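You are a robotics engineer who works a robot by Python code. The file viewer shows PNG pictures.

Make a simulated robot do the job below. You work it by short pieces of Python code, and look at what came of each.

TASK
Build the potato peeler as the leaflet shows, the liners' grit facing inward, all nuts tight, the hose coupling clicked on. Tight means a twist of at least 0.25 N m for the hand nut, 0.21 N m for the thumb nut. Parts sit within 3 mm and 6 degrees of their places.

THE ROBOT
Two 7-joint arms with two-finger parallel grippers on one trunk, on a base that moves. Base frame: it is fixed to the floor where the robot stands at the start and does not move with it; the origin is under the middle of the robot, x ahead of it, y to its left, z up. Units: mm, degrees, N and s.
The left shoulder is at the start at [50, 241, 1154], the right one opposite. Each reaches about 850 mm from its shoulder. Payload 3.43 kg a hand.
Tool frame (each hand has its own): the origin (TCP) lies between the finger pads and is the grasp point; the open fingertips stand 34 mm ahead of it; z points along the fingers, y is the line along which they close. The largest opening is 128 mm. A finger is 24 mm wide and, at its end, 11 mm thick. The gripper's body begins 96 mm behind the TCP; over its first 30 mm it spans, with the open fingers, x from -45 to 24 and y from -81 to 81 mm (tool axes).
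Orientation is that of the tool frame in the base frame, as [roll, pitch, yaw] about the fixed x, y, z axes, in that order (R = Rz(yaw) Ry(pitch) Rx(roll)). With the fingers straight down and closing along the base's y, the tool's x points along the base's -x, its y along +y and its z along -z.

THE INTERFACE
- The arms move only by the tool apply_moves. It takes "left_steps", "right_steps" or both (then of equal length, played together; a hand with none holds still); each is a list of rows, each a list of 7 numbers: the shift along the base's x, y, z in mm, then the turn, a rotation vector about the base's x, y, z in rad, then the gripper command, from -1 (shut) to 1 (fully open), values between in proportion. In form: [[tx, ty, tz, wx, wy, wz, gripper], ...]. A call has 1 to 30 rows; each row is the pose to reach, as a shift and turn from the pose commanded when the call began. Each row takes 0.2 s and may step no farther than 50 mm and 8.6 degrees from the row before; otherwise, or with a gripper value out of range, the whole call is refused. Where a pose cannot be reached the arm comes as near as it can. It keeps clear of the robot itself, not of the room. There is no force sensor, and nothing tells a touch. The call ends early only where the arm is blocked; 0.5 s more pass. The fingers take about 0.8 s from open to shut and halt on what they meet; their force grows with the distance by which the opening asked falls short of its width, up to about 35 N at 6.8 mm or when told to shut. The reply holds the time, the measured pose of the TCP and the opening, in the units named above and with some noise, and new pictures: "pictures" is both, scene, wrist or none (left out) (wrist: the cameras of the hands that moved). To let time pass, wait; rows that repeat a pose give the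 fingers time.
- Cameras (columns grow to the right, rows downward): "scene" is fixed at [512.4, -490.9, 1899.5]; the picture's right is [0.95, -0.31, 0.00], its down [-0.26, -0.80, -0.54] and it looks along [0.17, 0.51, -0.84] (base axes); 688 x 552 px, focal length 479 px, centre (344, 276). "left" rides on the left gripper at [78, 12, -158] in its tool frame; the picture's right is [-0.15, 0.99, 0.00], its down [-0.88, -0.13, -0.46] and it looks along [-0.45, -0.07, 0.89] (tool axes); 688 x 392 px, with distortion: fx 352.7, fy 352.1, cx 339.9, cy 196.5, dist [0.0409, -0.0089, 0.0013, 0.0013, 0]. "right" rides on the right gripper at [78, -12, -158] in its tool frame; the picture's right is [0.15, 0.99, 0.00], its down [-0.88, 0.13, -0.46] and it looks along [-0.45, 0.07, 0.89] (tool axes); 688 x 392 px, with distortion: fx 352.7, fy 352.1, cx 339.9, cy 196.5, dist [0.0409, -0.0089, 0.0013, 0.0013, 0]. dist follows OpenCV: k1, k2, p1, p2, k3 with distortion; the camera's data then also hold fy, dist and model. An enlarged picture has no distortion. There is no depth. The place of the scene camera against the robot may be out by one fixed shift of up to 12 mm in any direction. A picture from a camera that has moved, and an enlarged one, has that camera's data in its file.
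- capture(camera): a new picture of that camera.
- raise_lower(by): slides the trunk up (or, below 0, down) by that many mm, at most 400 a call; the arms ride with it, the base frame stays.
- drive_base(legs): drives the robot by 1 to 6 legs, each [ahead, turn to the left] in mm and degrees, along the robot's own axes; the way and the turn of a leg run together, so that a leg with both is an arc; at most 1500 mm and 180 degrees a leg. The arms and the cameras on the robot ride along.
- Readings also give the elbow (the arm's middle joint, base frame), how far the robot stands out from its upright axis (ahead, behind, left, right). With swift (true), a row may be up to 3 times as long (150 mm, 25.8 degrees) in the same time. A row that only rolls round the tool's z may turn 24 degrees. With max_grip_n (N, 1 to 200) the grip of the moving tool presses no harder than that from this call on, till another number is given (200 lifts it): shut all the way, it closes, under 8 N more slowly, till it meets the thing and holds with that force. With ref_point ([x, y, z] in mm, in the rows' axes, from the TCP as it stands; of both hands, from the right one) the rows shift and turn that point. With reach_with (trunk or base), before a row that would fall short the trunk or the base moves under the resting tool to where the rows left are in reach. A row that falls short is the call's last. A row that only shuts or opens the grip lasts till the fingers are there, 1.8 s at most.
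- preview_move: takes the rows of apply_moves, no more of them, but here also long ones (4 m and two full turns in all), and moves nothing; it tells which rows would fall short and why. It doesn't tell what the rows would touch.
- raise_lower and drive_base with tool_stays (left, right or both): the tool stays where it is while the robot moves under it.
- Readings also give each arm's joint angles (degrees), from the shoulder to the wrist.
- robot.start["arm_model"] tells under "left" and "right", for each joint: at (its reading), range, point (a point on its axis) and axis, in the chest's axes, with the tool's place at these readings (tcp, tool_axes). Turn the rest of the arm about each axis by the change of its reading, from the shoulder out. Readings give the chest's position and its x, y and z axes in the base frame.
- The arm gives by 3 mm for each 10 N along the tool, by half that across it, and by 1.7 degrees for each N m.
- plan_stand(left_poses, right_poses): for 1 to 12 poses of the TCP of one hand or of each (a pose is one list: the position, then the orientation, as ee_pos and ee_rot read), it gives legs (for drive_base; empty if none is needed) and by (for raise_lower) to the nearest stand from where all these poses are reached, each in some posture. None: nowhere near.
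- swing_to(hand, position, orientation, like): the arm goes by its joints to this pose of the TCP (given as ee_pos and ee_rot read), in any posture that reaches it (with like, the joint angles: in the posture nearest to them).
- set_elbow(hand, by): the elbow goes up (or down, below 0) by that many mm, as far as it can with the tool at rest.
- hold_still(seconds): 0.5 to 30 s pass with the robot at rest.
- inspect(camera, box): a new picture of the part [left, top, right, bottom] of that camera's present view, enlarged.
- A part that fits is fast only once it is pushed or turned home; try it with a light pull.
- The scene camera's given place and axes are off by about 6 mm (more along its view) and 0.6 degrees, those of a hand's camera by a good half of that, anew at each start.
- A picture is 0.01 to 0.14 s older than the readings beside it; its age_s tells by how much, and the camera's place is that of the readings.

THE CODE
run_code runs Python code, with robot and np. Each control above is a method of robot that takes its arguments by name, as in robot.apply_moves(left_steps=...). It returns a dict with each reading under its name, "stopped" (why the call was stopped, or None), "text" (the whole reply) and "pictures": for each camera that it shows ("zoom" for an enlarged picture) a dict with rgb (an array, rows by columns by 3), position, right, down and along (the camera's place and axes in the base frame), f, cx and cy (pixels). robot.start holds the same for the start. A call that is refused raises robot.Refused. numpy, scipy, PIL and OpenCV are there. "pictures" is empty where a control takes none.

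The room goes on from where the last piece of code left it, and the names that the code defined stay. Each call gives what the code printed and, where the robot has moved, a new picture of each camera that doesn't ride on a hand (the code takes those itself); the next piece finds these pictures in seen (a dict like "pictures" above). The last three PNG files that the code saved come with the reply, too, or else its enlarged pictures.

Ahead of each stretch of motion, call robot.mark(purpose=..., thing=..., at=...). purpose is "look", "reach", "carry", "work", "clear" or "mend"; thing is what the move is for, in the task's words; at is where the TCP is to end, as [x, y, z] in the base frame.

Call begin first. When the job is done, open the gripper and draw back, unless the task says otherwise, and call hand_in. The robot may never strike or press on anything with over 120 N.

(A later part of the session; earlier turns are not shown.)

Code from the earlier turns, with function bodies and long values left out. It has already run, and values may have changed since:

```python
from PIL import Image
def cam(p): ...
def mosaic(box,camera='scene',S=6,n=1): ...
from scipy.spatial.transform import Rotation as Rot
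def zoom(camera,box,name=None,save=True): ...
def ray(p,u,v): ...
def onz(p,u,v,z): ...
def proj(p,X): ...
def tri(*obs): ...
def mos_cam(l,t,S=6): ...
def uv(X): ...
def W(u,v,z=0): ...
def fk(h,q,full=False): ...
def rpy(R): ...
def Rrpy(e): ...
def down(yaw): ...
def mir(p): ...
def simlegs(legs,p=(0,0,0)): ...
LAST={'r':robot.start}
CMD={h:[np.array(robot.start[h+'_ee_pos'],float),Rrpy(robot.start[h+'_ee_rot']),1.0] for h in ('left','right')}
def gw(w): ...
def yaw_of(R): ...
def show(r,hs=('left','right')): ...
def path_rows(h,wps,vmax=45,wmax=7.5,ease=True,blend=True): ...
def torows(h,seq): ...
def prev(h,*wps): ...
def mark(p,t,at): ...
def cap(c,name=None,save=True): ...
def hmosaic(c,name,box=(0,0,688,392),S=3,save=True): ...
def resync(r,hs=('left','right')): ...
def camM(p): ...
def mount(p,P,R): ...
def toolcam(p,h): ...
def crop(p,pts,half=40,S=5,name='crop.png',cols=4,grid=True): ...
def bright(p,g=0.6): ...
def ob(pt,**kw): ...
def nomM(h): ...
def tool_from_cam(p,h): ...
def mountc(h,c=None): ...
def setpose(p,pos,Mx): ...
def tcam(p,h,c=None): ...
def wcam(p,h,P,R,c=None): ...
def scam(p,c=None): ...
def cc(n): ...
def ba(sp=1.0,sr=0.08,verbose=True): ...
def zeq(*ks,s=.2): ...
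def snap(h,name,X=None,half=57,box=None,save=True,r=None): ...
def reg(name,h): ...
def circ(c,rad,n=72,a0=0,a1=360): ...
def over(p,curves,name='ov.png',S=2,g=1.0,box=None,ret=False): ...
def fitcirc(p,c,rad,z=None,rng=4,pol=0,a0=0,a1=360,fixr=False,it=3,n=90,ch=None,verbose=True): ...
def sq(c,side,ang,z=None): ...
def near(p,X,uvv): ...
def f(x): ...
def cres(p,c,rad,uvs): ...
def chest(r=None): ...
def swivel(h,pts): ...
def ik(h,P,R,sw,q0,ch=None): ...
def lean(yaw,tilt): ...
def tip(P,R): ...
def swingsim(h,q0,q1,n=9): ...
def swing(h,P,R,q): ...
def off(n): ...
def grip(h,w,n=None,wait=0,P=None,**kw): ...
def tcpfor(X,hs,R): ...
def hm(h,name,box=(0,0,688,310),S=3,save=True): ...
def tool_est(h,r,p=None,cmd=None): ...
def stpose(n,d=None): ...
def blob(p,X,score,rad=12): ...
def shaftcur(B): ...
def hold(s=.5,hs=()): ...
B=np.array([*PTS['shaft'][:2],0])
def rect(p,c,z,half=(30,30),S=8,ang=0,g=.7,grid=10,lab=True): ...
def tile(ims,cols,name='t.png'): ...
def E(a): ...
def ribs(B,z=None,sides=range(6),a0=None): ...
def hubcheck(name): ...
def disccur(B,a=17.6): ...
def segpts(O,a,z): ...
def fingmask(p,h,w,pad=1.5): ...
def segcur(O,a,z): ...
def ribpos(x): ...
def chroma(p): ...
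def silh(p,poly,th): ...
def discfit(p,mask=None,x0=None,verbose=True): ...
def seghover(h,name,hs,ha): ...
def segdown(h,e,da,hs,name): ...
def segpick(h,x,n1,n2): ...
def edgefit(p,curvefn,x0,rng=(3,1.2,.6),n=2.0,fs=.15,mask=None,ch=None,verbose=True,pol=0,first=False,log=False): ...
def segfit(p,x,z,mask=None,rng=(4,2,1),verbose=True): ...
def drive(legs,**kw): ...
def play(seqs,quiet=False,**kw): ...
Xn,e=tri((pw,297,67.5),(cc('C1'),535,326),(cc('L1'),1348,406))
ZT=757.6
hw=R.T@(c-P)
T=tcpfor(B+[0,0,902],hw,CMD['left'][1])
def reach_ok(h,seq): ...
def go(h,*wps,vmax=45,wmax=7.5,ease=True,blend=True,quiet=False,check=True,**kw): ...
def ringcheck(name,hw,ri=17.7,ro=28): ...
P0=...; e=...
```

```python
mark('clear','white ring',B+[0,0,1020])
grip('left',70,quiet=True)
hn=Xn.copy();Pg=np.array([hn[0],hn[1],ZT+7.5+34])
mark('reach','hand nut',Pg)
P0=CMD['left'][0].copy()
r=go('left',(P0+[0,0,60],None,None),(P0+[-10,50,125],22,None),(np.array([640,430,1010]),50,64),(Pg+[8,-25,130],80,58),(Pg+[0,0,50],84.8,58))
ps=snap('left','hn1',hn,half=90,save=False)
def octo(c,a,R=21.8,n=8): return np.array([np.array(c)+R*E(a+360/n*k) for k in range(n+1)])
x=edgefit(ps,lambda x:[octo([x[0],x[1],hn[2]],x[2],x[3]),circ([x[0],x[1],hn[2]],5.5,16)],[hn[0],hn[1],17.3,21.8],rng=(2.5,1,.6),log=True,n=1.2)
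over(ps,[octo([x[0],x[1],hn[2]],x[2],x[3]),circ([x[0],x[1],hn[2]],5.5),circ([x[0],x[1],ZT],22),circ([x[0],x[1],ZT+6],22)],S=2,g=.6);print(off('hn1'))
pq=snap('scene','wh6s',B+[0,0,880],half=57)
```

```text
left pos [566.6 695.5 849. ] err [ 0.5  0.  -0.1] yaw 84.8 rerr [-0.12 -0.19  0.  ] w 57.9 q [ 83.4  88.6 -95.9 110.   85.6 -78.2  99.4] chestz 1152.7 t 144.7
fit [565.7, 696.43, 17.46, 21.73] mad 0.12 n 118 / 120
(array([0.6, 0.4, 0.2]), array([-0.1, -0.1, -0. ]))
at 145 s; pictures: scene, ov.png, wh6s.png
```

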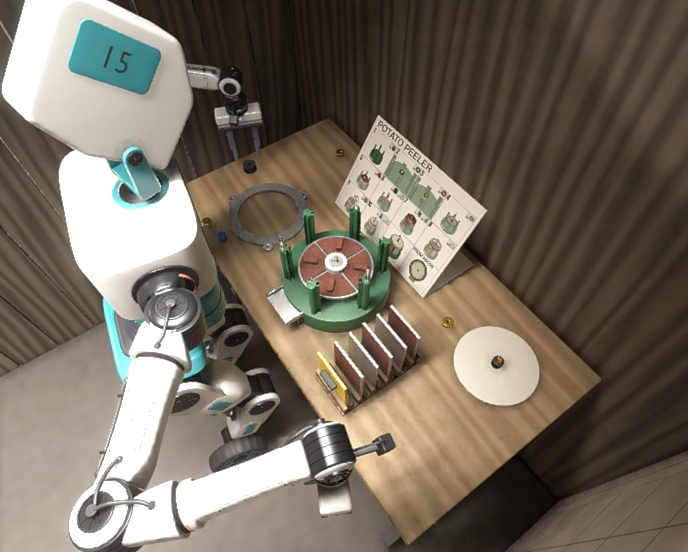

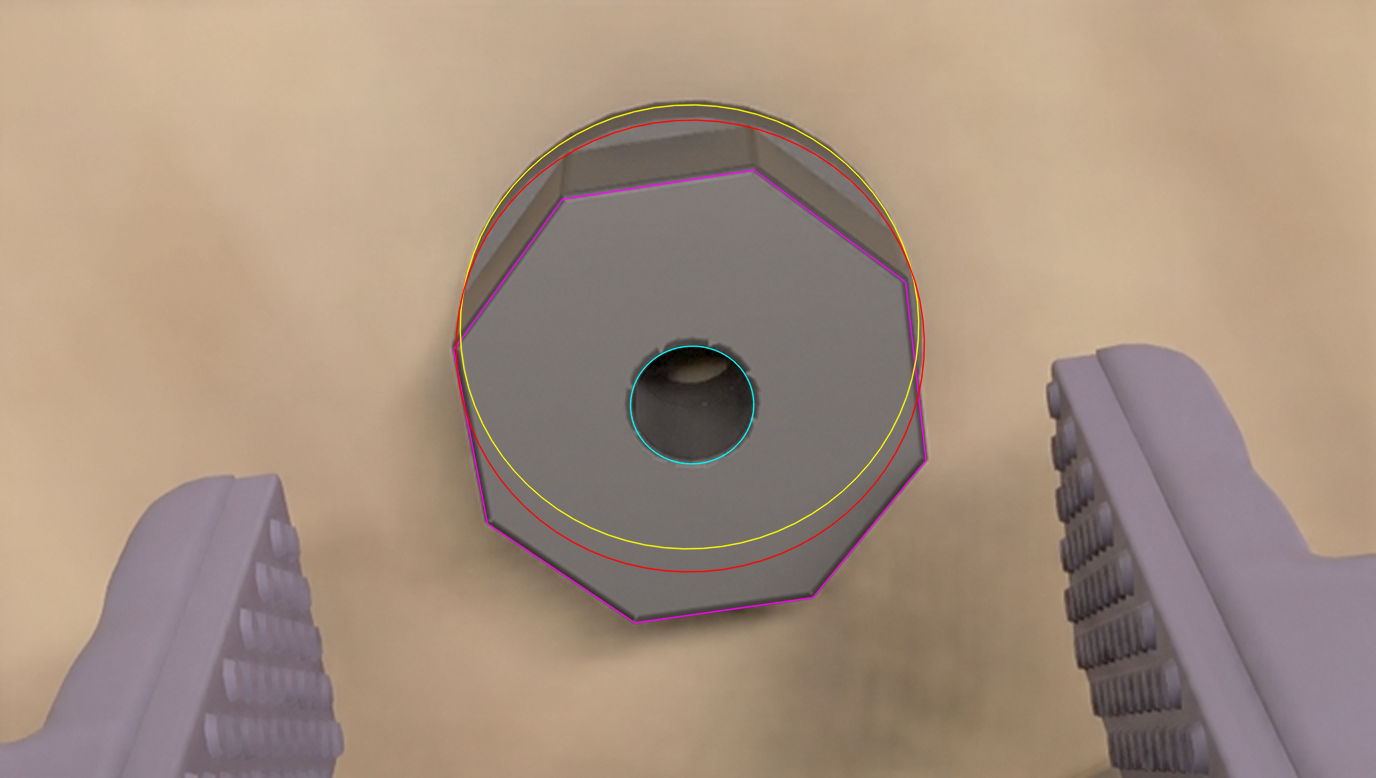

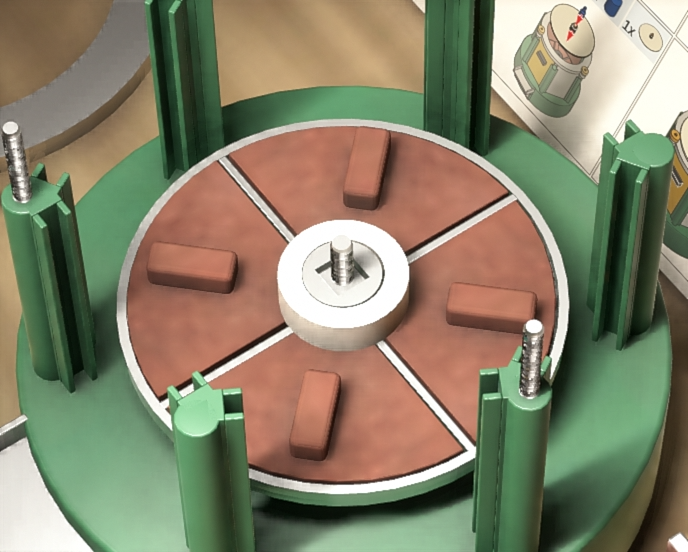

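```python
d,dr=off('hn1');hn=np.array([x[0],x[1],778.3]);a0=x[2]
Pg=np.array([hn[0],hn[1],ZT+7.3+34])-d*[1,1,0]
go('left',(Pg+[0,0,20],a0+22.5+45,None),(Pg,None,None),vmax=22,quiet=True)
r=grip('left',0,n=25)
ps=snap('left','hn2',hn,half=90,save=False)
def nutfit(ps,c,a,R=21.75,n=8,rb=5.6,mask=None,rng=(2,1,.5)):
    return edgefit(ps,lambda x:[octo([x[0],x[1],c[2]],x[2],R,n),circ([x[0],x[1],c[2]],rb,16)],[c[0],c[1],a],rng=rng,log=True,n=1.2,mask=mask)
x=nutfit(ps,hn,a0,mask=fingmask(ps,'left',40,0))
P,R=stpose('hn2');hh=R.T@(np.array([x[0],x[1],hn[2]])-P);hha=x[2]-yaw_of(R);print(hh,hha)
T=tcpfor(B+[0,0,930],hh,CMD['left'][1])
P0=CMD['left'][0].copy()
mark('carry','hand nut',T-[0,0,28])
r=go('left',(P0+[2,-5,60],None,None),(P0+[45,-170,160],None,None),(np.array([665,330,1020]),None,None),(T+[-3,10,70],None,None),(T+[0,0,25],None,None),(T,None,None))
ps=snap('left','hn3',B+[0,0,910],half=110,save=False)
P,R=stpose('hn3');sc=P+R@hh
x=nutfit(ps,sc,yaw_of(R)+hha,mask=fingmask(ps,'left',40,0),rng=(1,.5))
cw,_=fitcirc(cc('wh6s'),B+[0,0,880.3],28,rng=1.5,a0=[(-20,170)]);ch_,_=fitcirc(cc('wh6s'),B+[0,0,904.2],3.95,rng=1)
c,_=fitcirc(ps,cw,28,rng=2.5,a0=[(215,315)],fixr=True)
pq=snap('scene','hn3s',B+[0,0,900],half=57,save=False)
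xs=nutfit(pq,sc,yaw_of(R)+hha)
print('hand: nut-ring',x[:2]-c[:2],' ring-shaft',cw-ch_,'scene nut-shaft',xs[:2]-ch_[:2])
over(ps,[octo([*x[:2],sc[2]],x[2]),circ(c,28),circ([*c[:2],904.2],4)],S=2,g=.7)
over(pq,[octo([*xs[:2],sc[2]],xs[2]),circ([*xs[:2],sc[2]],5.6),circ(cw,28),circ(ch_,4)],S=4,g=.7,box=(220,130,470,380),name='o1.png')
```

```text
left pos [564.  696.  799.1] err [-1.1 -0.   0.2] yaw 84.7 rerr [-0.12 -0.19 -0.26] w 42.4 q [ 77.5  86.3 -99.2 107.4  82.5 -69.6 100. ] chestz 1152.7 t 147.3
fit [564.2, 696.74, 17.31] mad 0.08 n 86 / 120
[-0.6 -0.1 20.6] -67.42710323645018
left pos [701.8 176.8 950.4] err [ 1.   0.7 -0.2] yaw 84.8 rerr [-0.22 -0.18 -0.16] w 42.4 q [ 94.9  -0.2 -89.9  80.9  94.8 -90.6 158.6] chestz 1153.1 t 151.1
fit [701.71, 176.34, 17.71] mad 0.10 n 86 / 120
circle [701.49, 177.04, 880.3] r 28.06 mad 0.08 n 47
circle [700.76, 176.37, 904.2] r 3.88 mad 0.12 n 90
circle [700.49, 177.75, 880.3] r 28.00 mad 0.05 n 25
fit [702.56, 175.33, 17.33] mad 0.13 n 107 / 120
hand: nut-ring [ 1.2 -1.4]  ring-shaft [  0.7   0.7 -23.9] scene nut-shaft [ 1.8 -1. ]
at 151 s; pictures: scene, ov.png, o1.png
```

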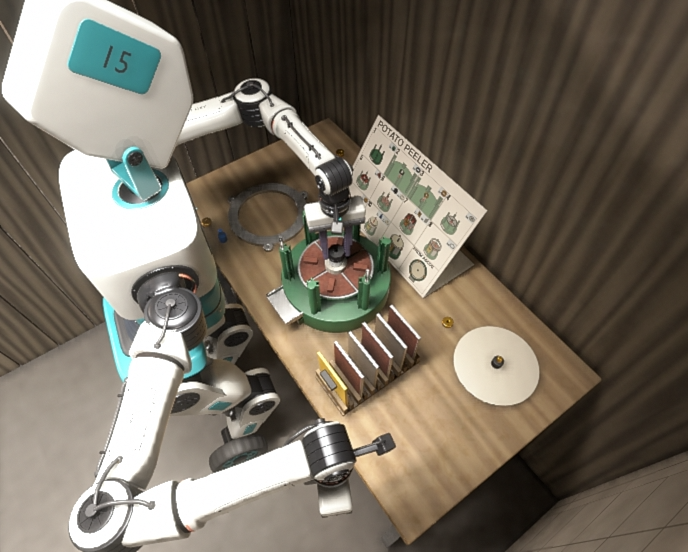

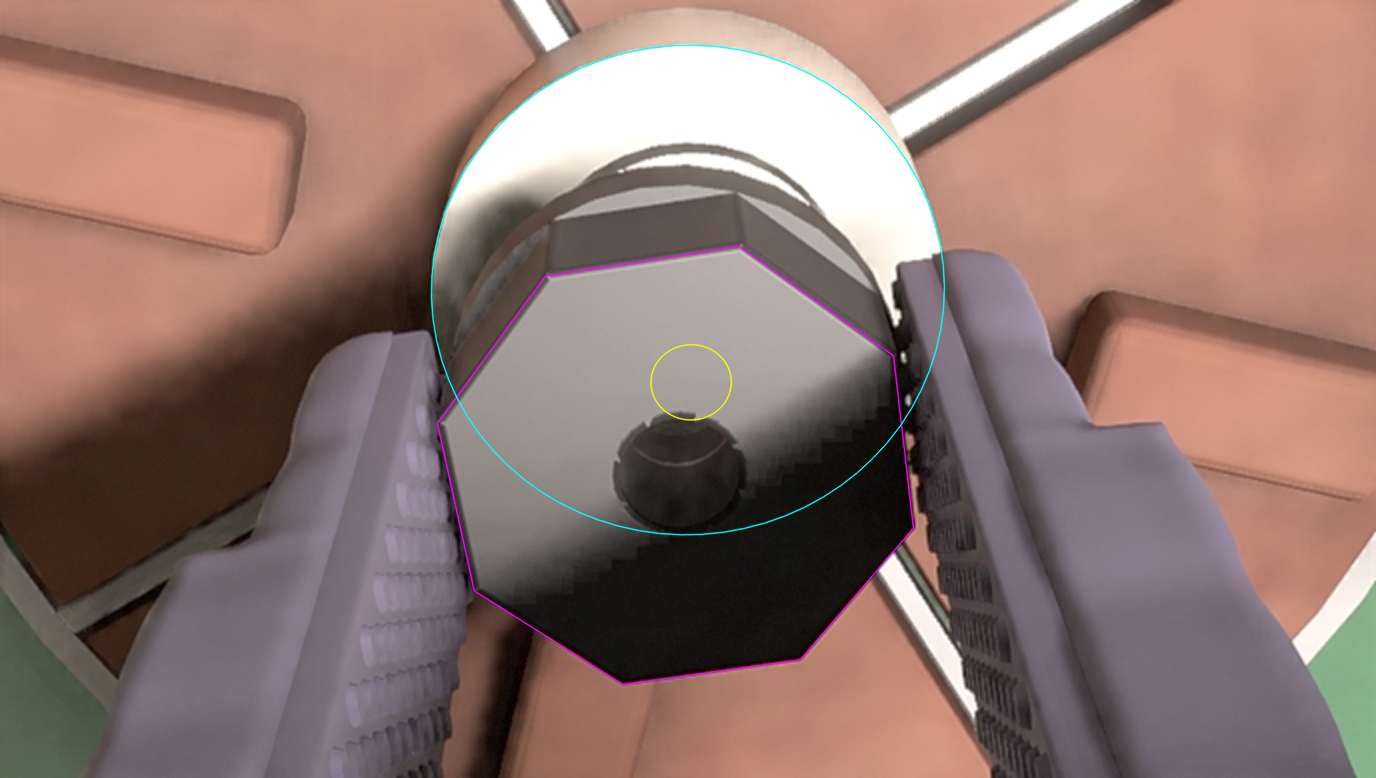

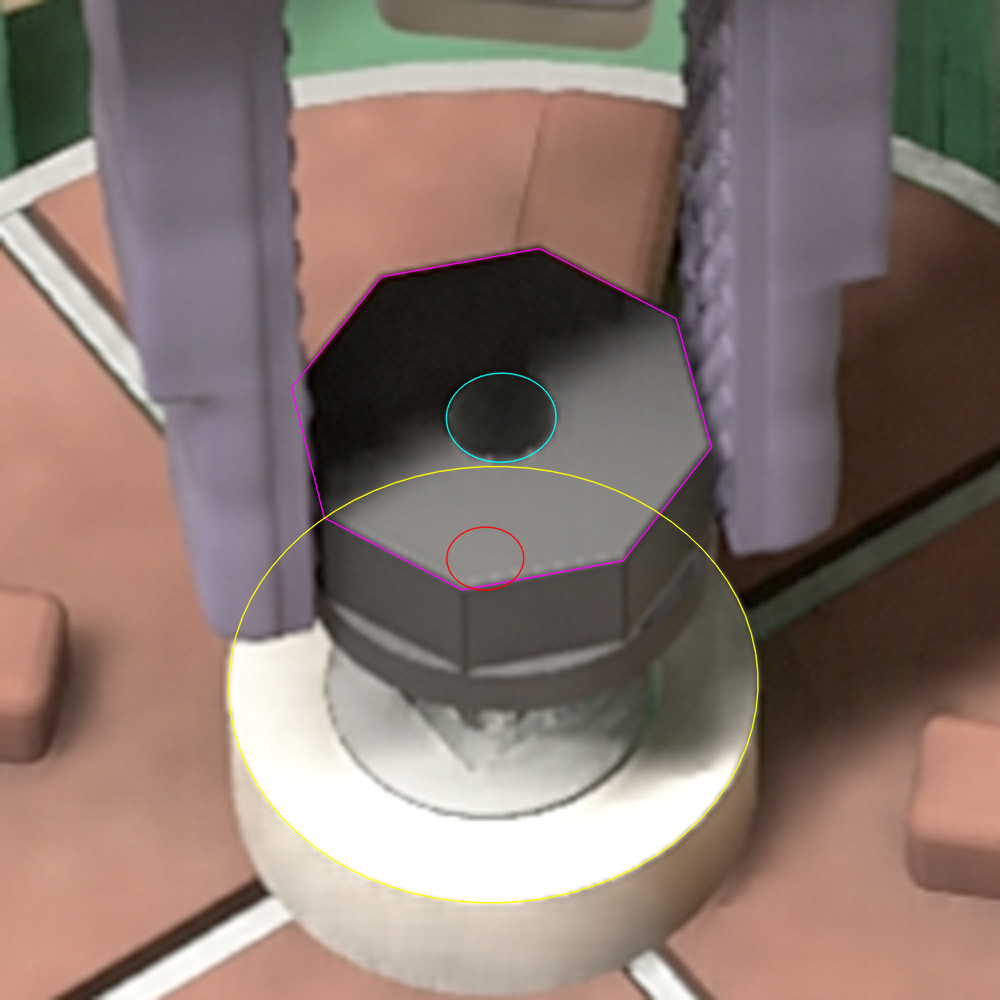

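```python
def hncheck(name,scene=True,save=True):
    ps=snap('left',name,B+[0,0,905],half=110,save=False)
    P,R=stpose(name);sc=P+R@hh;yw=yaw_of(R)
    x=edgefit(ps,lambda x:[octo([x[0],x[1],sc[2]],x[2],21.75),circ([x[0],x[1],sc[2]],5.6,16)],[sc[0],sc[1],yw+hha],rng=(1,.5),log=True,n=1.2,mask=fingmask(ps,'left',42,0),verbose=False)
    c,_=fitcirc(ps,cw,28,rng=2.5,a0=[(yw+130,yw+230)],fixr=True,verbose=False)
    rel=x[:2]-c[:2]+(cw-ch_)[:2]
    out='nut z %.1f hand rel %s nut in tool %s ang %.1f'%(sc[2],np.round(rel,2).tolist(),R.T@(np.array([*x[:2],sc[2]])-P),x[2]-yw-hha)
    im=over(ps,[octo([*x[:2],sc[2]],x[2]),circ(c,28),circ([*c[:2],904.2],4)],S=1,g=.6,ret=True)
    if scene:
        pq=snap('scene',name+'s',B+[0,0,900],half=57,save=False)
        xs=edgefit(pq,lambda x:[octo([x[0],x[1],sc[2]],x[2],21.75),circ([x[0],x[1],sc[2]],5.6,16)],[sc[0],sc[1],x[2]],rng=(2,1,.5),log=True,n=1.2,verbose=False)
        out+=' scene rel %s'%np.round(xs[:2]-ch_[:2],2).tolist()
        i2=over(pq,[octo([*xs[:2],sc[2]],xs[2]),circ(cw,28)],S=2,g=.6,box=(220,170,470,170+im.shape[0]//2+1),ret=True)[:im.shape[0]]
        im=np.hstack([im,i2])
    if save: Image.fromarray(im).save(name+'.png')
    print(out);return rel,sc[2]
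P0=CMD['left'][0].copy()
r=go('left',(P0+[-1.8,0.8,-3],None,None))
rel,zz=hncheck('hn4')
```

```text
left pos [698.4 176.6 947.4] err [-0.6 -0.3 -0.2] yaw 84.8 rerr [-0.12 -0.19 -0.16] w 42.4 q [ 94.7   0.1 -90.1  81.7  94.6 -90.4 159.1] chestz 1153.0 t 151.7
nut z 927.2 hand rel [-0.31, 0.33] nut in tool [-0.5 -0.2 20.6] ang 0.3 scene rel [-0.41, 0.11]
at 152 s; pictures: scene, hn4.png
```

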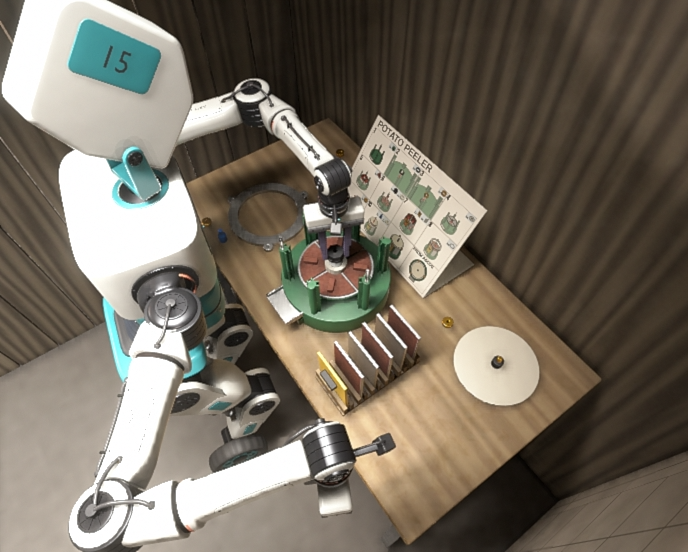

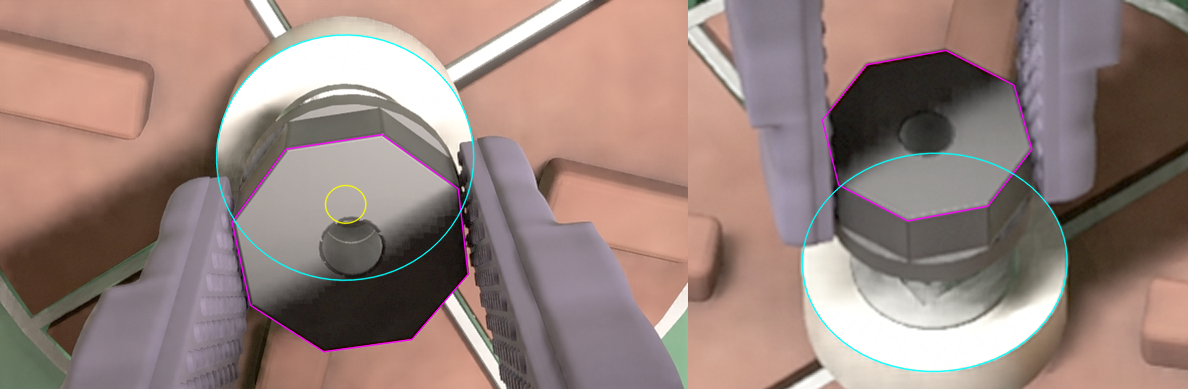

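```python
mark('work','hand nut',CMD['left'][0]-[0,0,25])
def zerr(h,name): return stpose(name)[0][2]-CMD[h][0][2]
P0=CMD['left'][0].copy();step=np.array([0.3,-0.15,-6.5])
for i in range(4):
    r=go('left',(CMD['left'][0]+step,None,None),vmax=4,ease=False)
    rel,zz=hncheck('hn5_%d'%i);ze=zerr('left','hn5_%d'%i);print('zerr',ze)
    if ze>1.8: break
    step=np.array([-rel[0]*.4,-rel[1]*.4,-5])
```

```text
left pos [699.5 177.5 941.9] err [0.2 0.7 0.8] yaw 84.8 rerr [-0.03 -0.3  -0.16] w 42.4 q [ 94.1   0.1 -90.6  81.7  94.  -89.9 159.1] chestz 1153.0 t 152.3
nut z 920.4 hand rel [0.13, 0.92] nut in tool [-0.5 -0.2 20.6] ang 0.3 scene rel [0.01, 0.53]
zerr -0.08122336267115315
left pos [700.2 176.4 936.7] err [ 1.  -0.   0.6] yaw 84.8 rerr [-0.02 -0.2  -0.16] w 42.4 q [ 93.6   0.  -90.9  81.6  93.6 -89.6 159.1] chestz 1153.1 t 153.0
nut z 915.6 hand rel [0.24, 0.8] nut in tool [-0.5 -0.2 20.6] ang 0.3 scene rel [0.11, 0.48]
zerr 0.06674934639283947
left pos [699.6 176.9 930.6] err [ 0.5  0.8 -0.5] yaw 84.8 rerr [-0.01 -0.1  -0.16] w 42.4 q [ 93.    0.  -91.3  81.6  93.1 -89.2 159.1] chestz 1153.0 t 153.8
nut z 909.8 hand rel [0.39, 0.98] nut in tool [-0.7 -0.2 20.6] ang 0.5 scene rel [0.19, 0.65]
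zerr -0.7411980475031896
left pos [700.1 178.1 929.5] err [1.1 2.4 3.4] yaw 84.9 rerr [ 0.08 -0.21 -0.06] w 42.6 q [ 92.9  -0.1 -91.4  81.5  92.8 -89.1 159.2] chestz 1153.2 t 154.3
nut z 908.5 hand rel [0.56, 1.34] nut in tool [-0.8 -0.1 20.6] ang 0.9 scene rel [0.3, 0.92]
zerr 3.0129994545352474
at 154 s; pictures: scene, hn5_1.png, hn5_2.png, hn5_3.png
```

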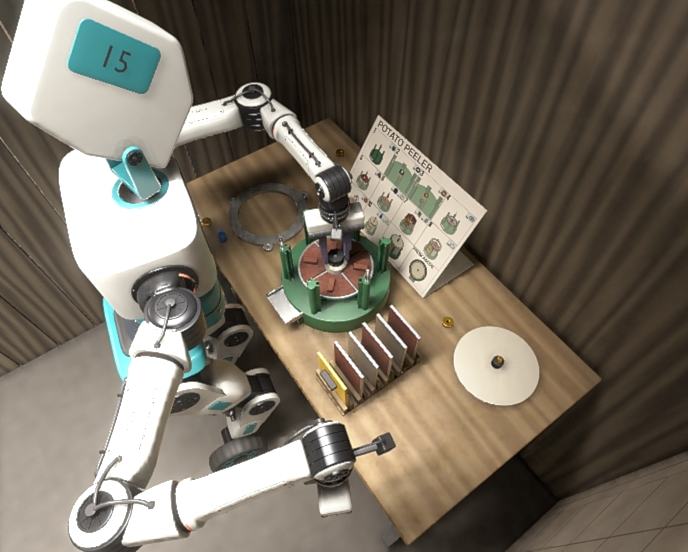

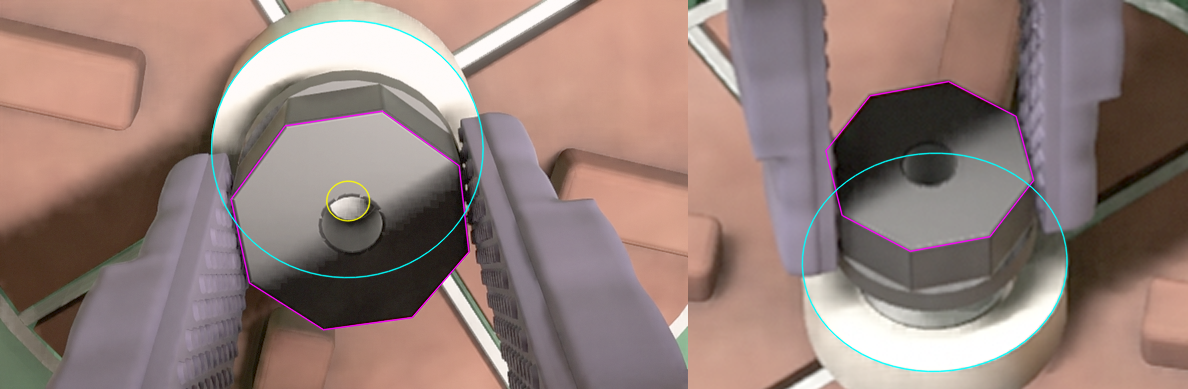

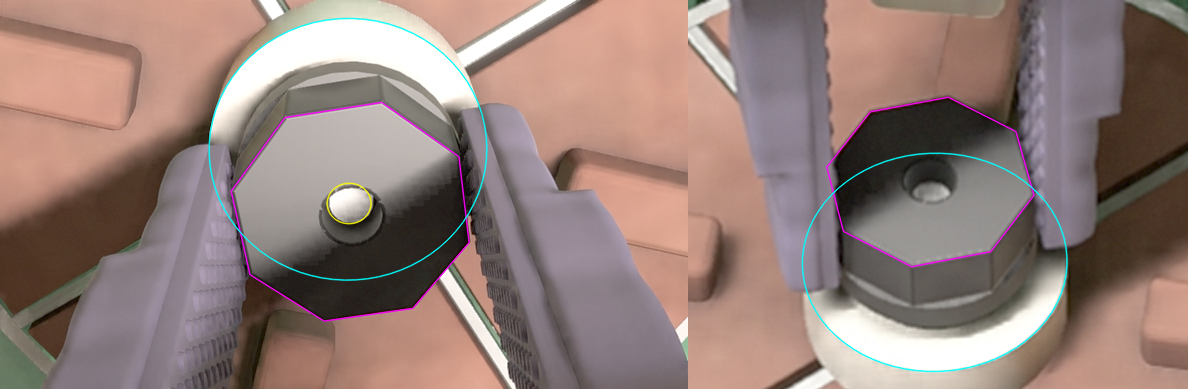

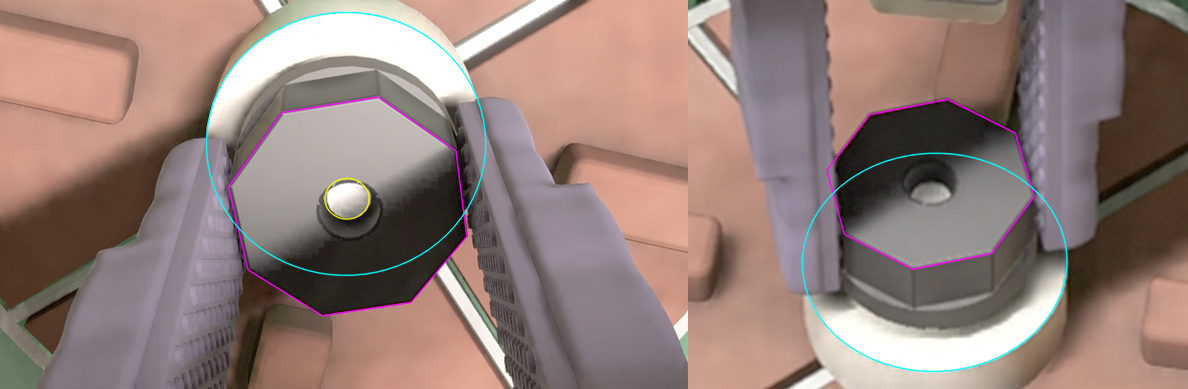

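```python
def roll(h,deg,step=21,ease=True,quiet=False,g=None,**kw):
    P0,R0,g0=CMD[h];n=int(np.ceil(abs(deg)/step))
    wt=np.ones(n+(1 if ease and n>2 else 0))
    if ease and n>2: wt[0]=wt[-1]=.5
    a=np.cumsum(wt)/wt.sum()*deg
    seq=[(P0.copy(),Rot.from_rotvec(-R0[:,2]*np.radians(t)).as_matrix()@R0,g0 if g is None else g) for t in a]
    return play({h:seq},quiet=quiet,**kw)
print(LAST['r']['text'])
r=roll('left',-315)
rel,zz=hncheck('hn6');print('zerr',zerr('left','hn6'))
print(r['text'])
```

```text
t: 154.3
left_ee_pos: [700.1, 178.1, 929.5]
left_ee_rot: [-179.8, 0.1, -95.1]
left_width: 42.6
left_joint angles: [92.9, -0.1, -91.4, 81.5, 92.8, -89.1, 159.2]
left_elbow: [596.9, 461.9, 1170.3]
right_ee_pos: [536.1, -340.0, 989.3]
right_ee_rot: [-180.0, -0.3, -9.4]
right_width: 31.4
right_joint angles: [83.1, 122.1, -73.2, 114.9, -81.9, 98.1, 10.6]
right_elbow: [238.0, -331.9, 1177.9]
left joints allow a turn about the tool's z of: [330.0, -10.0]
trunk travel left (down, up): [-325.0, 76.0]
robot x, y, heading: [267.9, 197.4, 7.4]
stands out: [492.0, 280.0, 292.0, 634.0]
chest position: [269.4, 195.5, 1153.2]
chest axes: [[0.992, 0.1262, 0.0002], [-0.1262, 0.992, -0.0006], [-0.0003, 0.0006, 1.0]]
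left pos [700.8 176.9 927.5] err [1.8 1.2 1.4] yaw 130.2 rerr [ 0.05 -0.22  0.24] w 41.9 q [  90.2   -0.1  -89.1   81.4   89.9  -90.7 -155.5] chestz 1156.8 t 157.9
nut z 906.6 hand rel [1.48, 0.11] nut in tool [-0.8 -0.1 20.6] ang -726.4 scene rel [0.36, 1.13]
zerr 1.1355352309769842
t: 157.9
left_ee_pos: [700.8, 176.9, 927.5]
left_ee_rot: [-179.8, -0.1, -49.8]
left_width: 41.9
left_joint angles: [90.2, -0.1, -89.1, 81.4, 89.9, -90.7, -155.5]
left_elbow: [600.7, 459.1, 1161.4]
right_ee_pos: [536.3, -340.2, 988.9]
right_ee_rot: [-180.0, -0.2, -9.4]
right_width: 31.4
right_joint angles: [82.9, 122.2, -73.8, 115.0, -82.1, 97.4, 10.5]
right_elbow: [234.2, -326.7, 1183.1]
left joints allow a turn about the tool's z of: [10.0, -330.0]
trunk travel left (down, up): [-325.0, 76.0]
robot x, y, heading: [267.8, 197.3, 7.3]
stands out: [492.0, 280.0, 292.0, 634.0]
chest position: [270.3, 194.9, 1156.8]
chest axes: [[0.992, 0.1261, -0.0002], [-0.1261, 0.992, -0.0004], [0.0002, 0.0004, 1.0]]
at 158 s; pictures: scene, hn6.png
```

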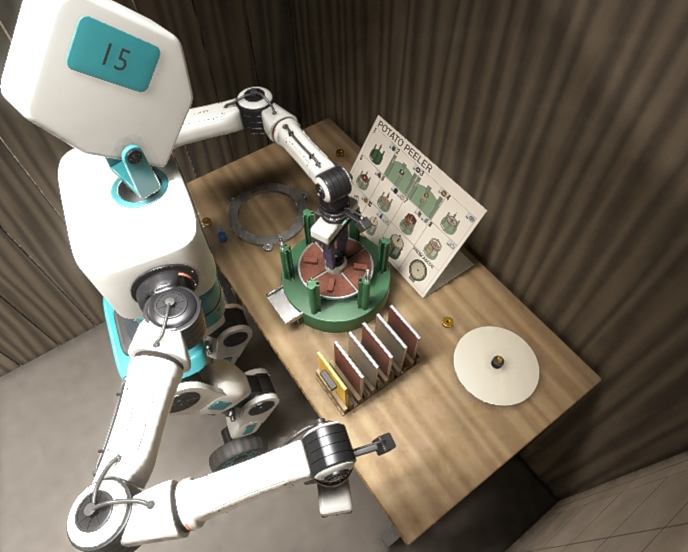

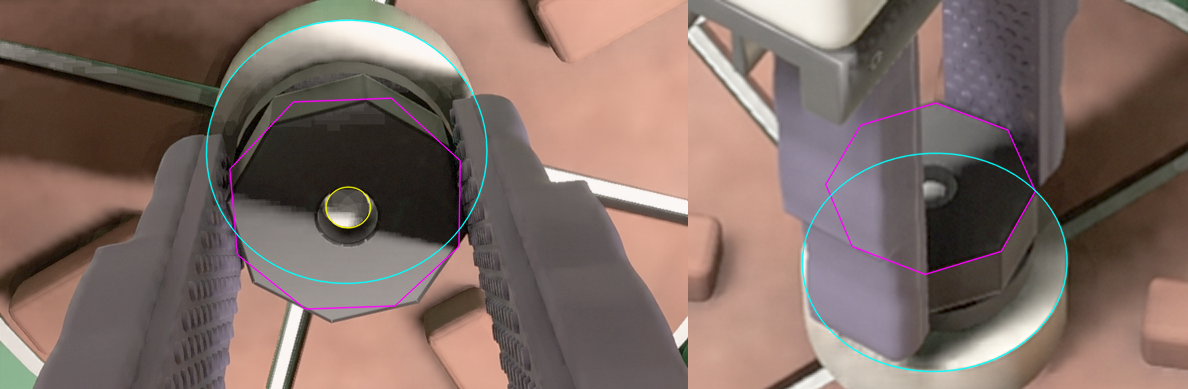

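```python
ps=snap('left','hn7',B+[0,0,905],half=75,save=False)
P,R=stpose('hn7');sc=P+R@hh
x=edgefit(ps,lambda x:[octo([x[0],x[1],sc[2]],x[2],x[3]),circ([x[0],x[1],sc[2]],5.6,16)],[sc[0],sc[1],yaw_of(R)+hha+20,21.75],rng=(2,1,.5),log=True,n=1.2,mask=fingmask(ps,'left',42,0))
over(ps,[octo([*x[:2],sc[2]],x[2],x[3])],S=2,g=.5)
pq=snap('scene','hn7s',B+[0,0,900],half=57,save=False)
over(pq,[octo([*ch_[:2],sc[2]],x[2]),circ([*ch_[:2],sc[2]-21],22)],S=5,g=.6,box=(240,180,450,370),name='o1.png')
over(cc('hn5_3s'),[octo([*ch_[:2],908.8],18),circ([*ch_[:2],908.8-21],22)],S=5,g=.6,box=(240,180,450,370),name='o2.png')
```

```text
fit [699.2, 178.37, 68.94, 22.04] mad 0.03 n 91 / 120
at 158 s; pictures: ov.png, o1.png, o2.png
```

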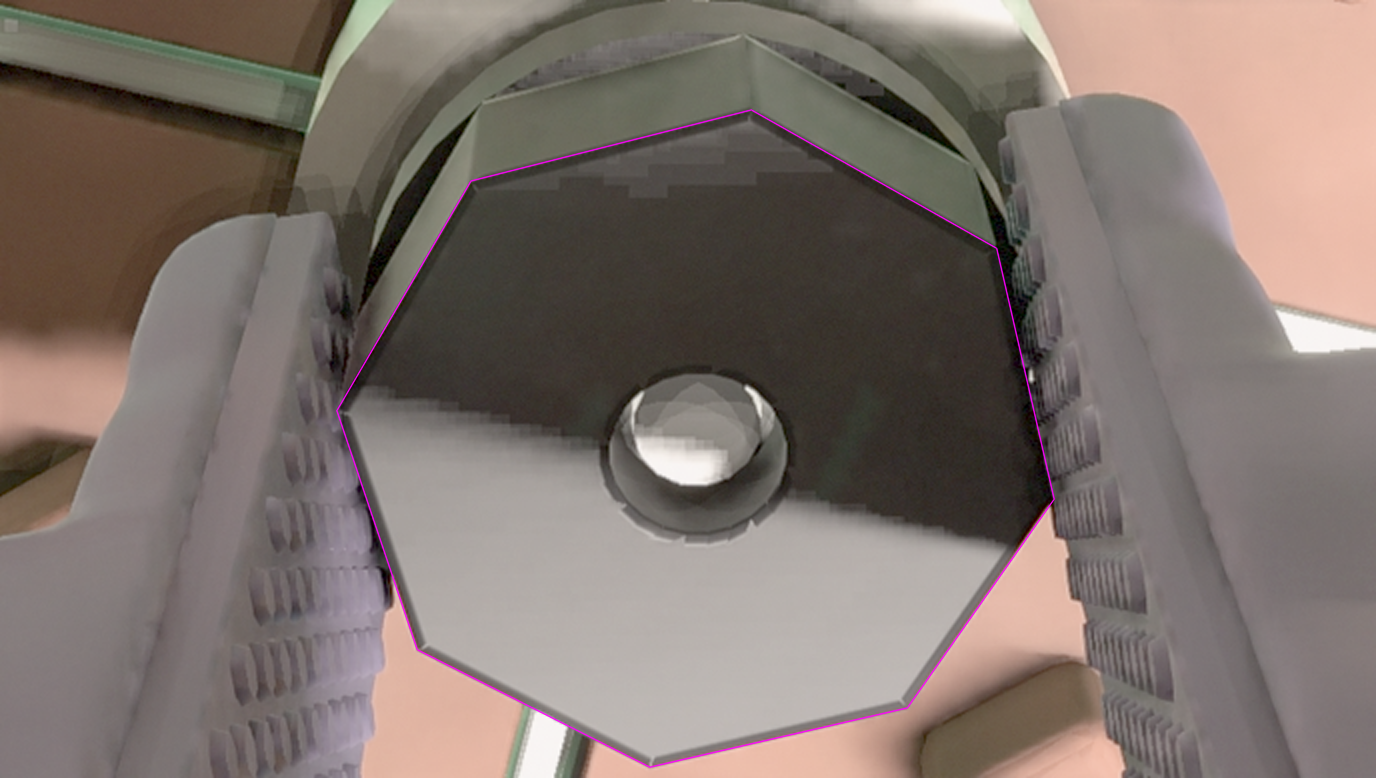

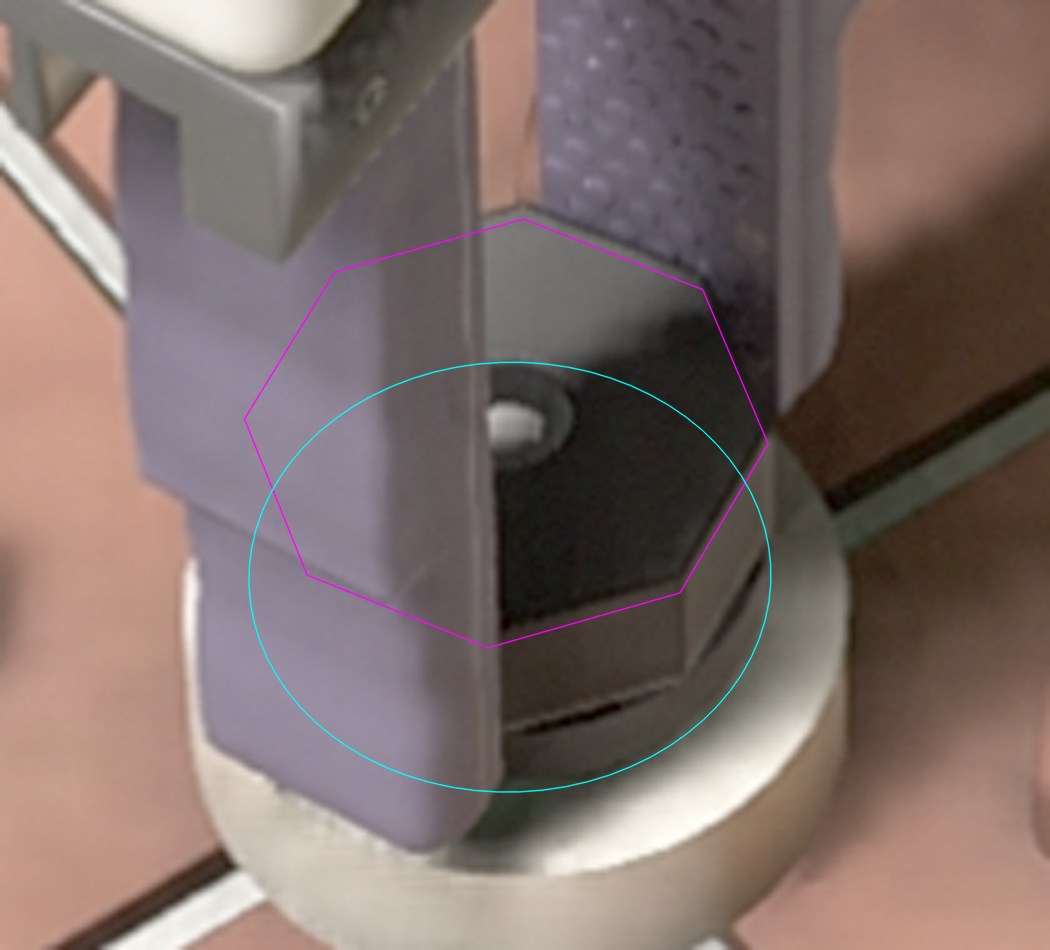

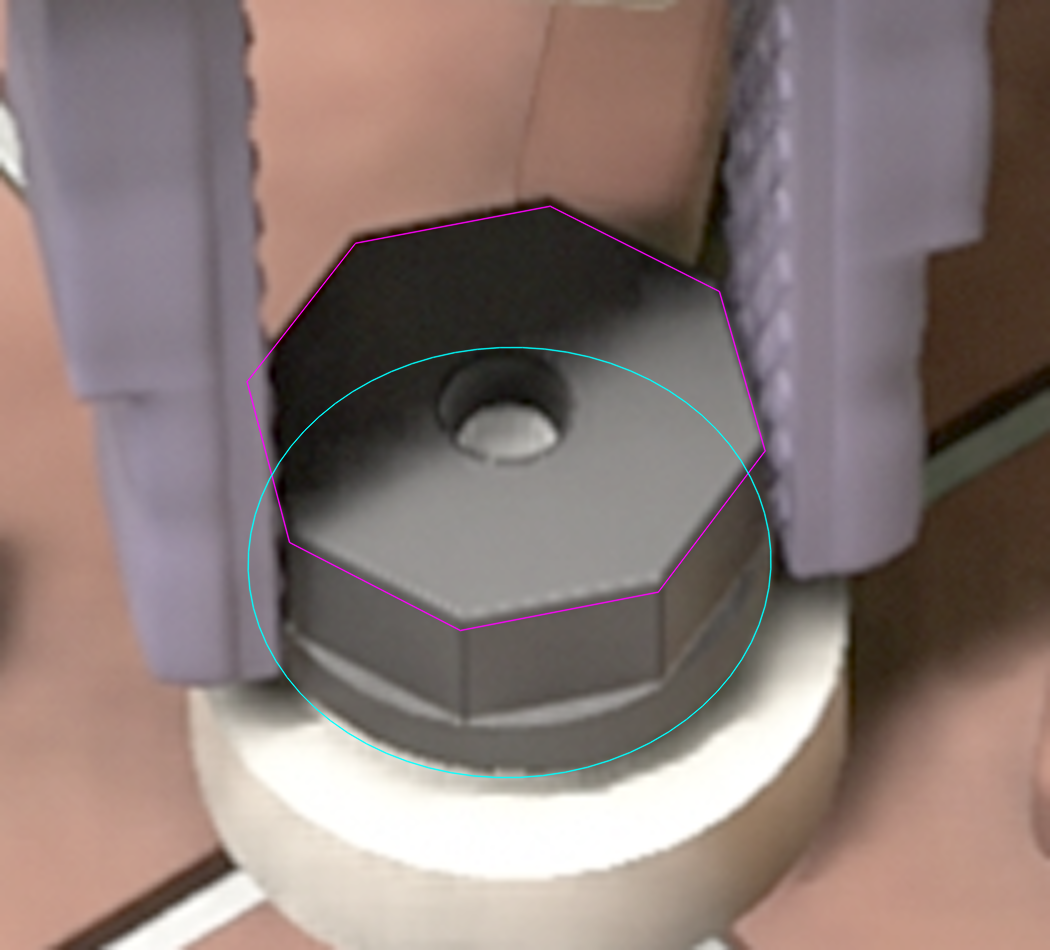

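```python
def nutlook(h,name,top,a,R=22.0,n=8,rb=5.6,w=52,tipz=904.2,tipr=3.95,save=True,half=75,search=True):
    ps=snap(h,name,top,half=half,save=False);P,Rt=stpose(name);m=fingmask(ps,h,w,0)
    from scipy.ndimage import gaussian_gradient_magnitude as ggm,map_coordinates
    G=ggm(np.log(ps['rgb'].astype(float).mean(2)+12),2.0)*(~m)
    best=None;step=360/n
    for da in (np.arange(-step/2,step/2,2.) if search else [0]):
        for dx in np.arange(-3,3.1,.5):
            for dy in np.arange(-3,3.1,.5):
                c=np.array(top)+[dx,dy,0];o=octo(c,a+da,R,n);X=np.vstack([o[:-1]*(1-t)+o[1:]*t for t in(0,.25,.5,.75)]+[circ(c,rb,16)])
                q=proj(ps,X);sc=np.sqrt(map_coordinates(G,[q[:,1],q[:,0]],order=1)).sum()
                if best is None or sc>best[0]: best=(sc,c,a+da)
    _,c,a=best
    x=edgefit(ps,lambda x:[octo([x[0],x[1],top[2]],x[2],R,n),circ([x[0],x[1],top[2]],rb,16)],[c[0],c[1],a],rng=(.8,.5),log=True,n=1.0,mask=m,verbose=False)
    c=np.array([x[0],x[1],top[2]]);yw=yaw_of(Rt)
    lag=(x[2]+step/2-yw-90+step/2)%step-step/2
    print('nut-tcp',np.round(c-P,2).tolist(),'angle %.1f'%(x[2]%step),'flat vs fingers %.1f'%lag,'tcp-cmd',P-CMD[h][0])
    if save: over(ps,[octo(c,x[2],R,n),circ(c,rb),circ([c[0],c[1],tipz],tipr)],S=1,g=.55,name=name+'.png')
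    return c,x[2],lag,P
grip('left',54,quiet=True,P=CMD['left'][0]+[0.5,1.3,1.0])
r=roll('left',321)
c,an,lag,P=nutlook('left','hn8',B+[0,0,908],23.9)
pq=snap('scene','hn8s',B+[0,0,900],half=57,save=False)
def scenez(pq,an,z0,axis,R=22,n=8,rb=5.6):
    zs=[]
    x=edgefit(pq,lambda x:[octo([x[0],x[1],z0],x[2],R,n),circ([x[0],x[1],z0],rb,16)],[axis[0],axis[1],an],rng=(2,1,.5),log=True,n=1.2,verbose=False)
    o=pq['position'];d=np.array([x[0],x[1],z0])-o;t=((axis[:2]-o[:2])@d[:2])/(d[:2]@d[:2]);X=o+t*d
    print('scene z %.2f'%X[2],'side',np.round(X[:2]-axis[:2],2).tolist(),'angle %.1f'%(x[2]%(360/n)));return X[2],x[2]
z,_=scenez(pq,an,908,ch_);scenez(cc('hn5_3s'),18,909,ch_)
over(pq,[octo([*ch_[:2],z],an,22)],S=4,g=.6,box=(240,180,450,370),name='o1.png')
```

```text
left pos [699.  177.9 926.2] err [-0.5  0.9 -0.9] yaw 90.8 rerr [ 0.1   0.2  -0.16] w 53.8 q [ 92.6  -0.1 -91.7  81.4  93.  -88.9 165.1] chestz 1155.8 t 162.4
nut-tcp [0.76, 0.73, -18.4] angle 23.3 flat vs fingers -0.1 tcp-cmd [ 0.1  0.9 -0.7]
scene z 908.92 side [-0.01, 0.0] angle 23.3
scene z 910.19 side [-0.21, 0.06] angle 17.9
at 162 s; pictures: scene, hn8.png, o1.png
```

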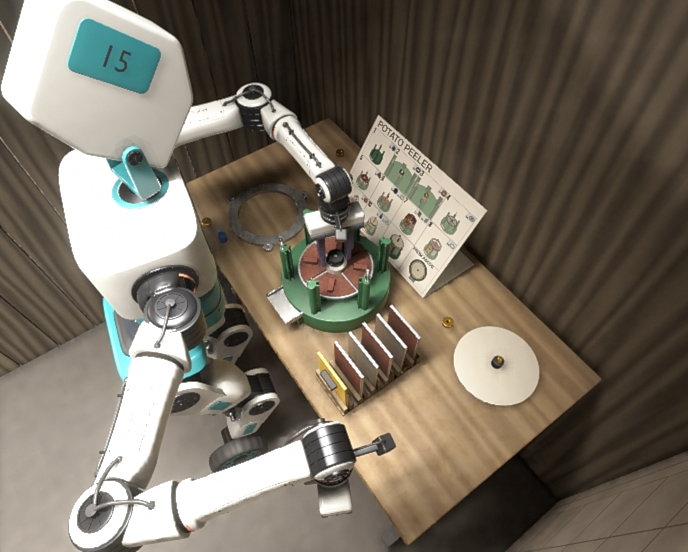

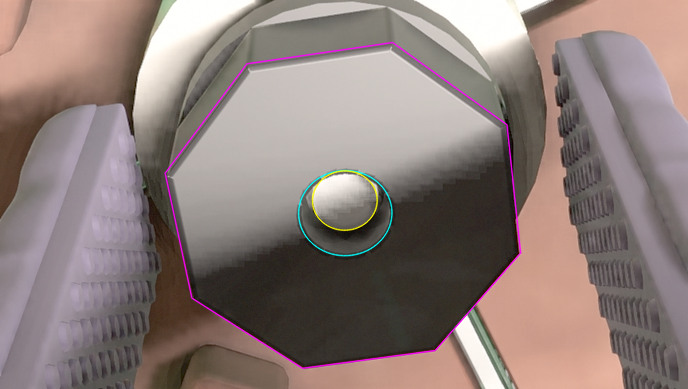

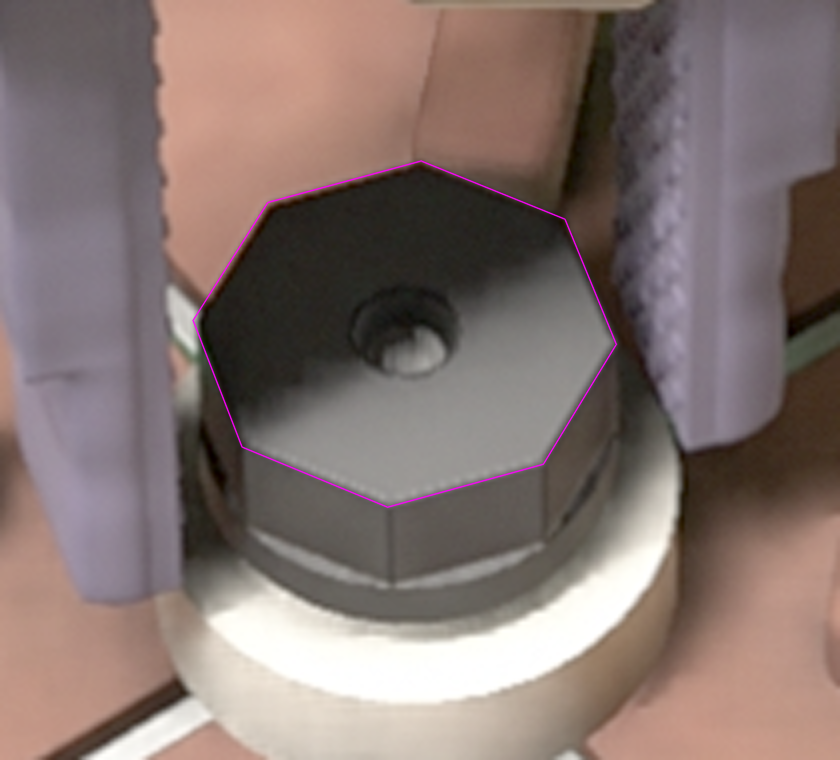

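```python
def rollseq(P0,R0,g,deg,step=23,Pend=None):
    n=int(np.ceil((abs(deg)-16)/step));wt=np.array([8]+[(abs(deg)-16)/n]*n+[8.]) if abs(deg)>16 else np.ones(2)*abs(deg)/2
    a=np.cumsum(wt)*np.sign(deg)
    seq=[(P0.copy(),Rot.from_rotvec(-R0[:,2]*np.radians(t)).as_matrix()@R0,g) for t in a]
    if Pend is not None: seq[-1]=(np.array(Pend,float),seq[-1][1],g)
    return seq
def yawerr(h,r=None):
    r=r or LAST['r'];e=lambda R:np.degrees(Rot.from_matrix(R@CMD[h][1].T).as_rotvec())[2]
    cp,cR=chest(r);return e(Rrpy(r[h+'_ee_rot'])),e(cR@fk(h,r[h+'_joint angles'])[1])
def stroke(h,deg,n,shift=None):
    P0,R0,g=CMD[h];seq=[]
    if shift is not None and np.linalg.norm(shift)>.6: P0=P0+shift;seq.append((P0,R0,g))
    if seq: play({h:seq},quiet=True)
    seq=[(P0,R0,-1.)]+rollseq(P0,R0,-1.,-deg)
    r=play({h:seq},quiet=True,max_grip_n=n)
    print('stroke: yaw err %.2f %.2f'%yawerr(h),'w',r[h+'_width'],'err',np.array(r[h+'_ee_pos'])-CMD[h][0],'j7',r[h+'_joint angles'][6],'t',r['t'])
    return r
def unwind(h,deg,w,shift=(0,0,0)):
    P0,R0,g=CMD[h]
    r=play({h:[(P0,R0,gw(w))]+rollseq(P0,R0,gw(w),deg,Pend=P0+np.array(shift))},quiet=True)
    print('unwind: yaw err %.2f %.2f'%yawerr(h),'j7',r[h+'_joint angles'][6]);return r
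z=908.9;shift=np.array([0.7,0.6,2.0])
for i in range(3):
    stroke('left',319,15,shift)
    unwind('left',319,53,(0,0,-1.3))
    c,an,lag,P=nutlook('left','hn9_%d'%i,B+[0,0,z-1.3-.5],yaw_of(CMD['left'][1])+90+22.5)
    pq=snap('scene','hn9s_%d'%i,B+[0,0,900],half=57,save=False);z1,_=scenez(pq,an,z-1.3,ch_);print('advance',z-z1);adv=z-z1;z=z1
    shift=np.array([*(c-P)[:2],0])*.7
    if adv<.9: break
```

```text
stroke: yaw err -0.26 -0.22 w 42.7 err [-1.4 -0.4 -1.4] j7 -153.7 t 167.7
unwind: yaw err 0.04 0.00 j7 165.0
nut-tcp [-0.04, -0.45, -20.34] angle 18.9 flat vs fingers -4.6 tcp-cmd [ 0.1  0.4 -0.4]
scene z 907.67 side [-0.08, 0.02] angle 20.1
advance 1.2308887205272185
stroke: yaw err -0.16 -0.21 w 40.2 err [-0.1  0.5 -1.3] j7 -153.8 t 176.5
unwind: yaw err -0.16 -0.12 j7 164.9
nut-tcp [0.33, 0.32, -20.03] angle 18.3 flat vs fingers -5.1 tcp-cmd [ 0.  -0.7 -0.6]
scene z 906.28 side [-0.11, 0.03] angle 18.5
advance 1.3892689532841587
stroke: yaw err -0.16 -0.21 w 42.1 err [ 0.6 -1.3 -1.2] j7 -153.9 t 185.5
unwind: yaw err 0.14 0.06 j7 165.1
nut-tcp [0.5, -0.25, -20.79] angle 14.0 flat vs fingers -9.5 tcp-cmd [-0.9  0.3  0. ]
scene z 904.95 side [-0.05, 0.01] angle 15.1
advance 1.3347052930569134
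at 190 s; pictures: scene, hn9_0.png, hn9_1.png, hn9_2.png
```

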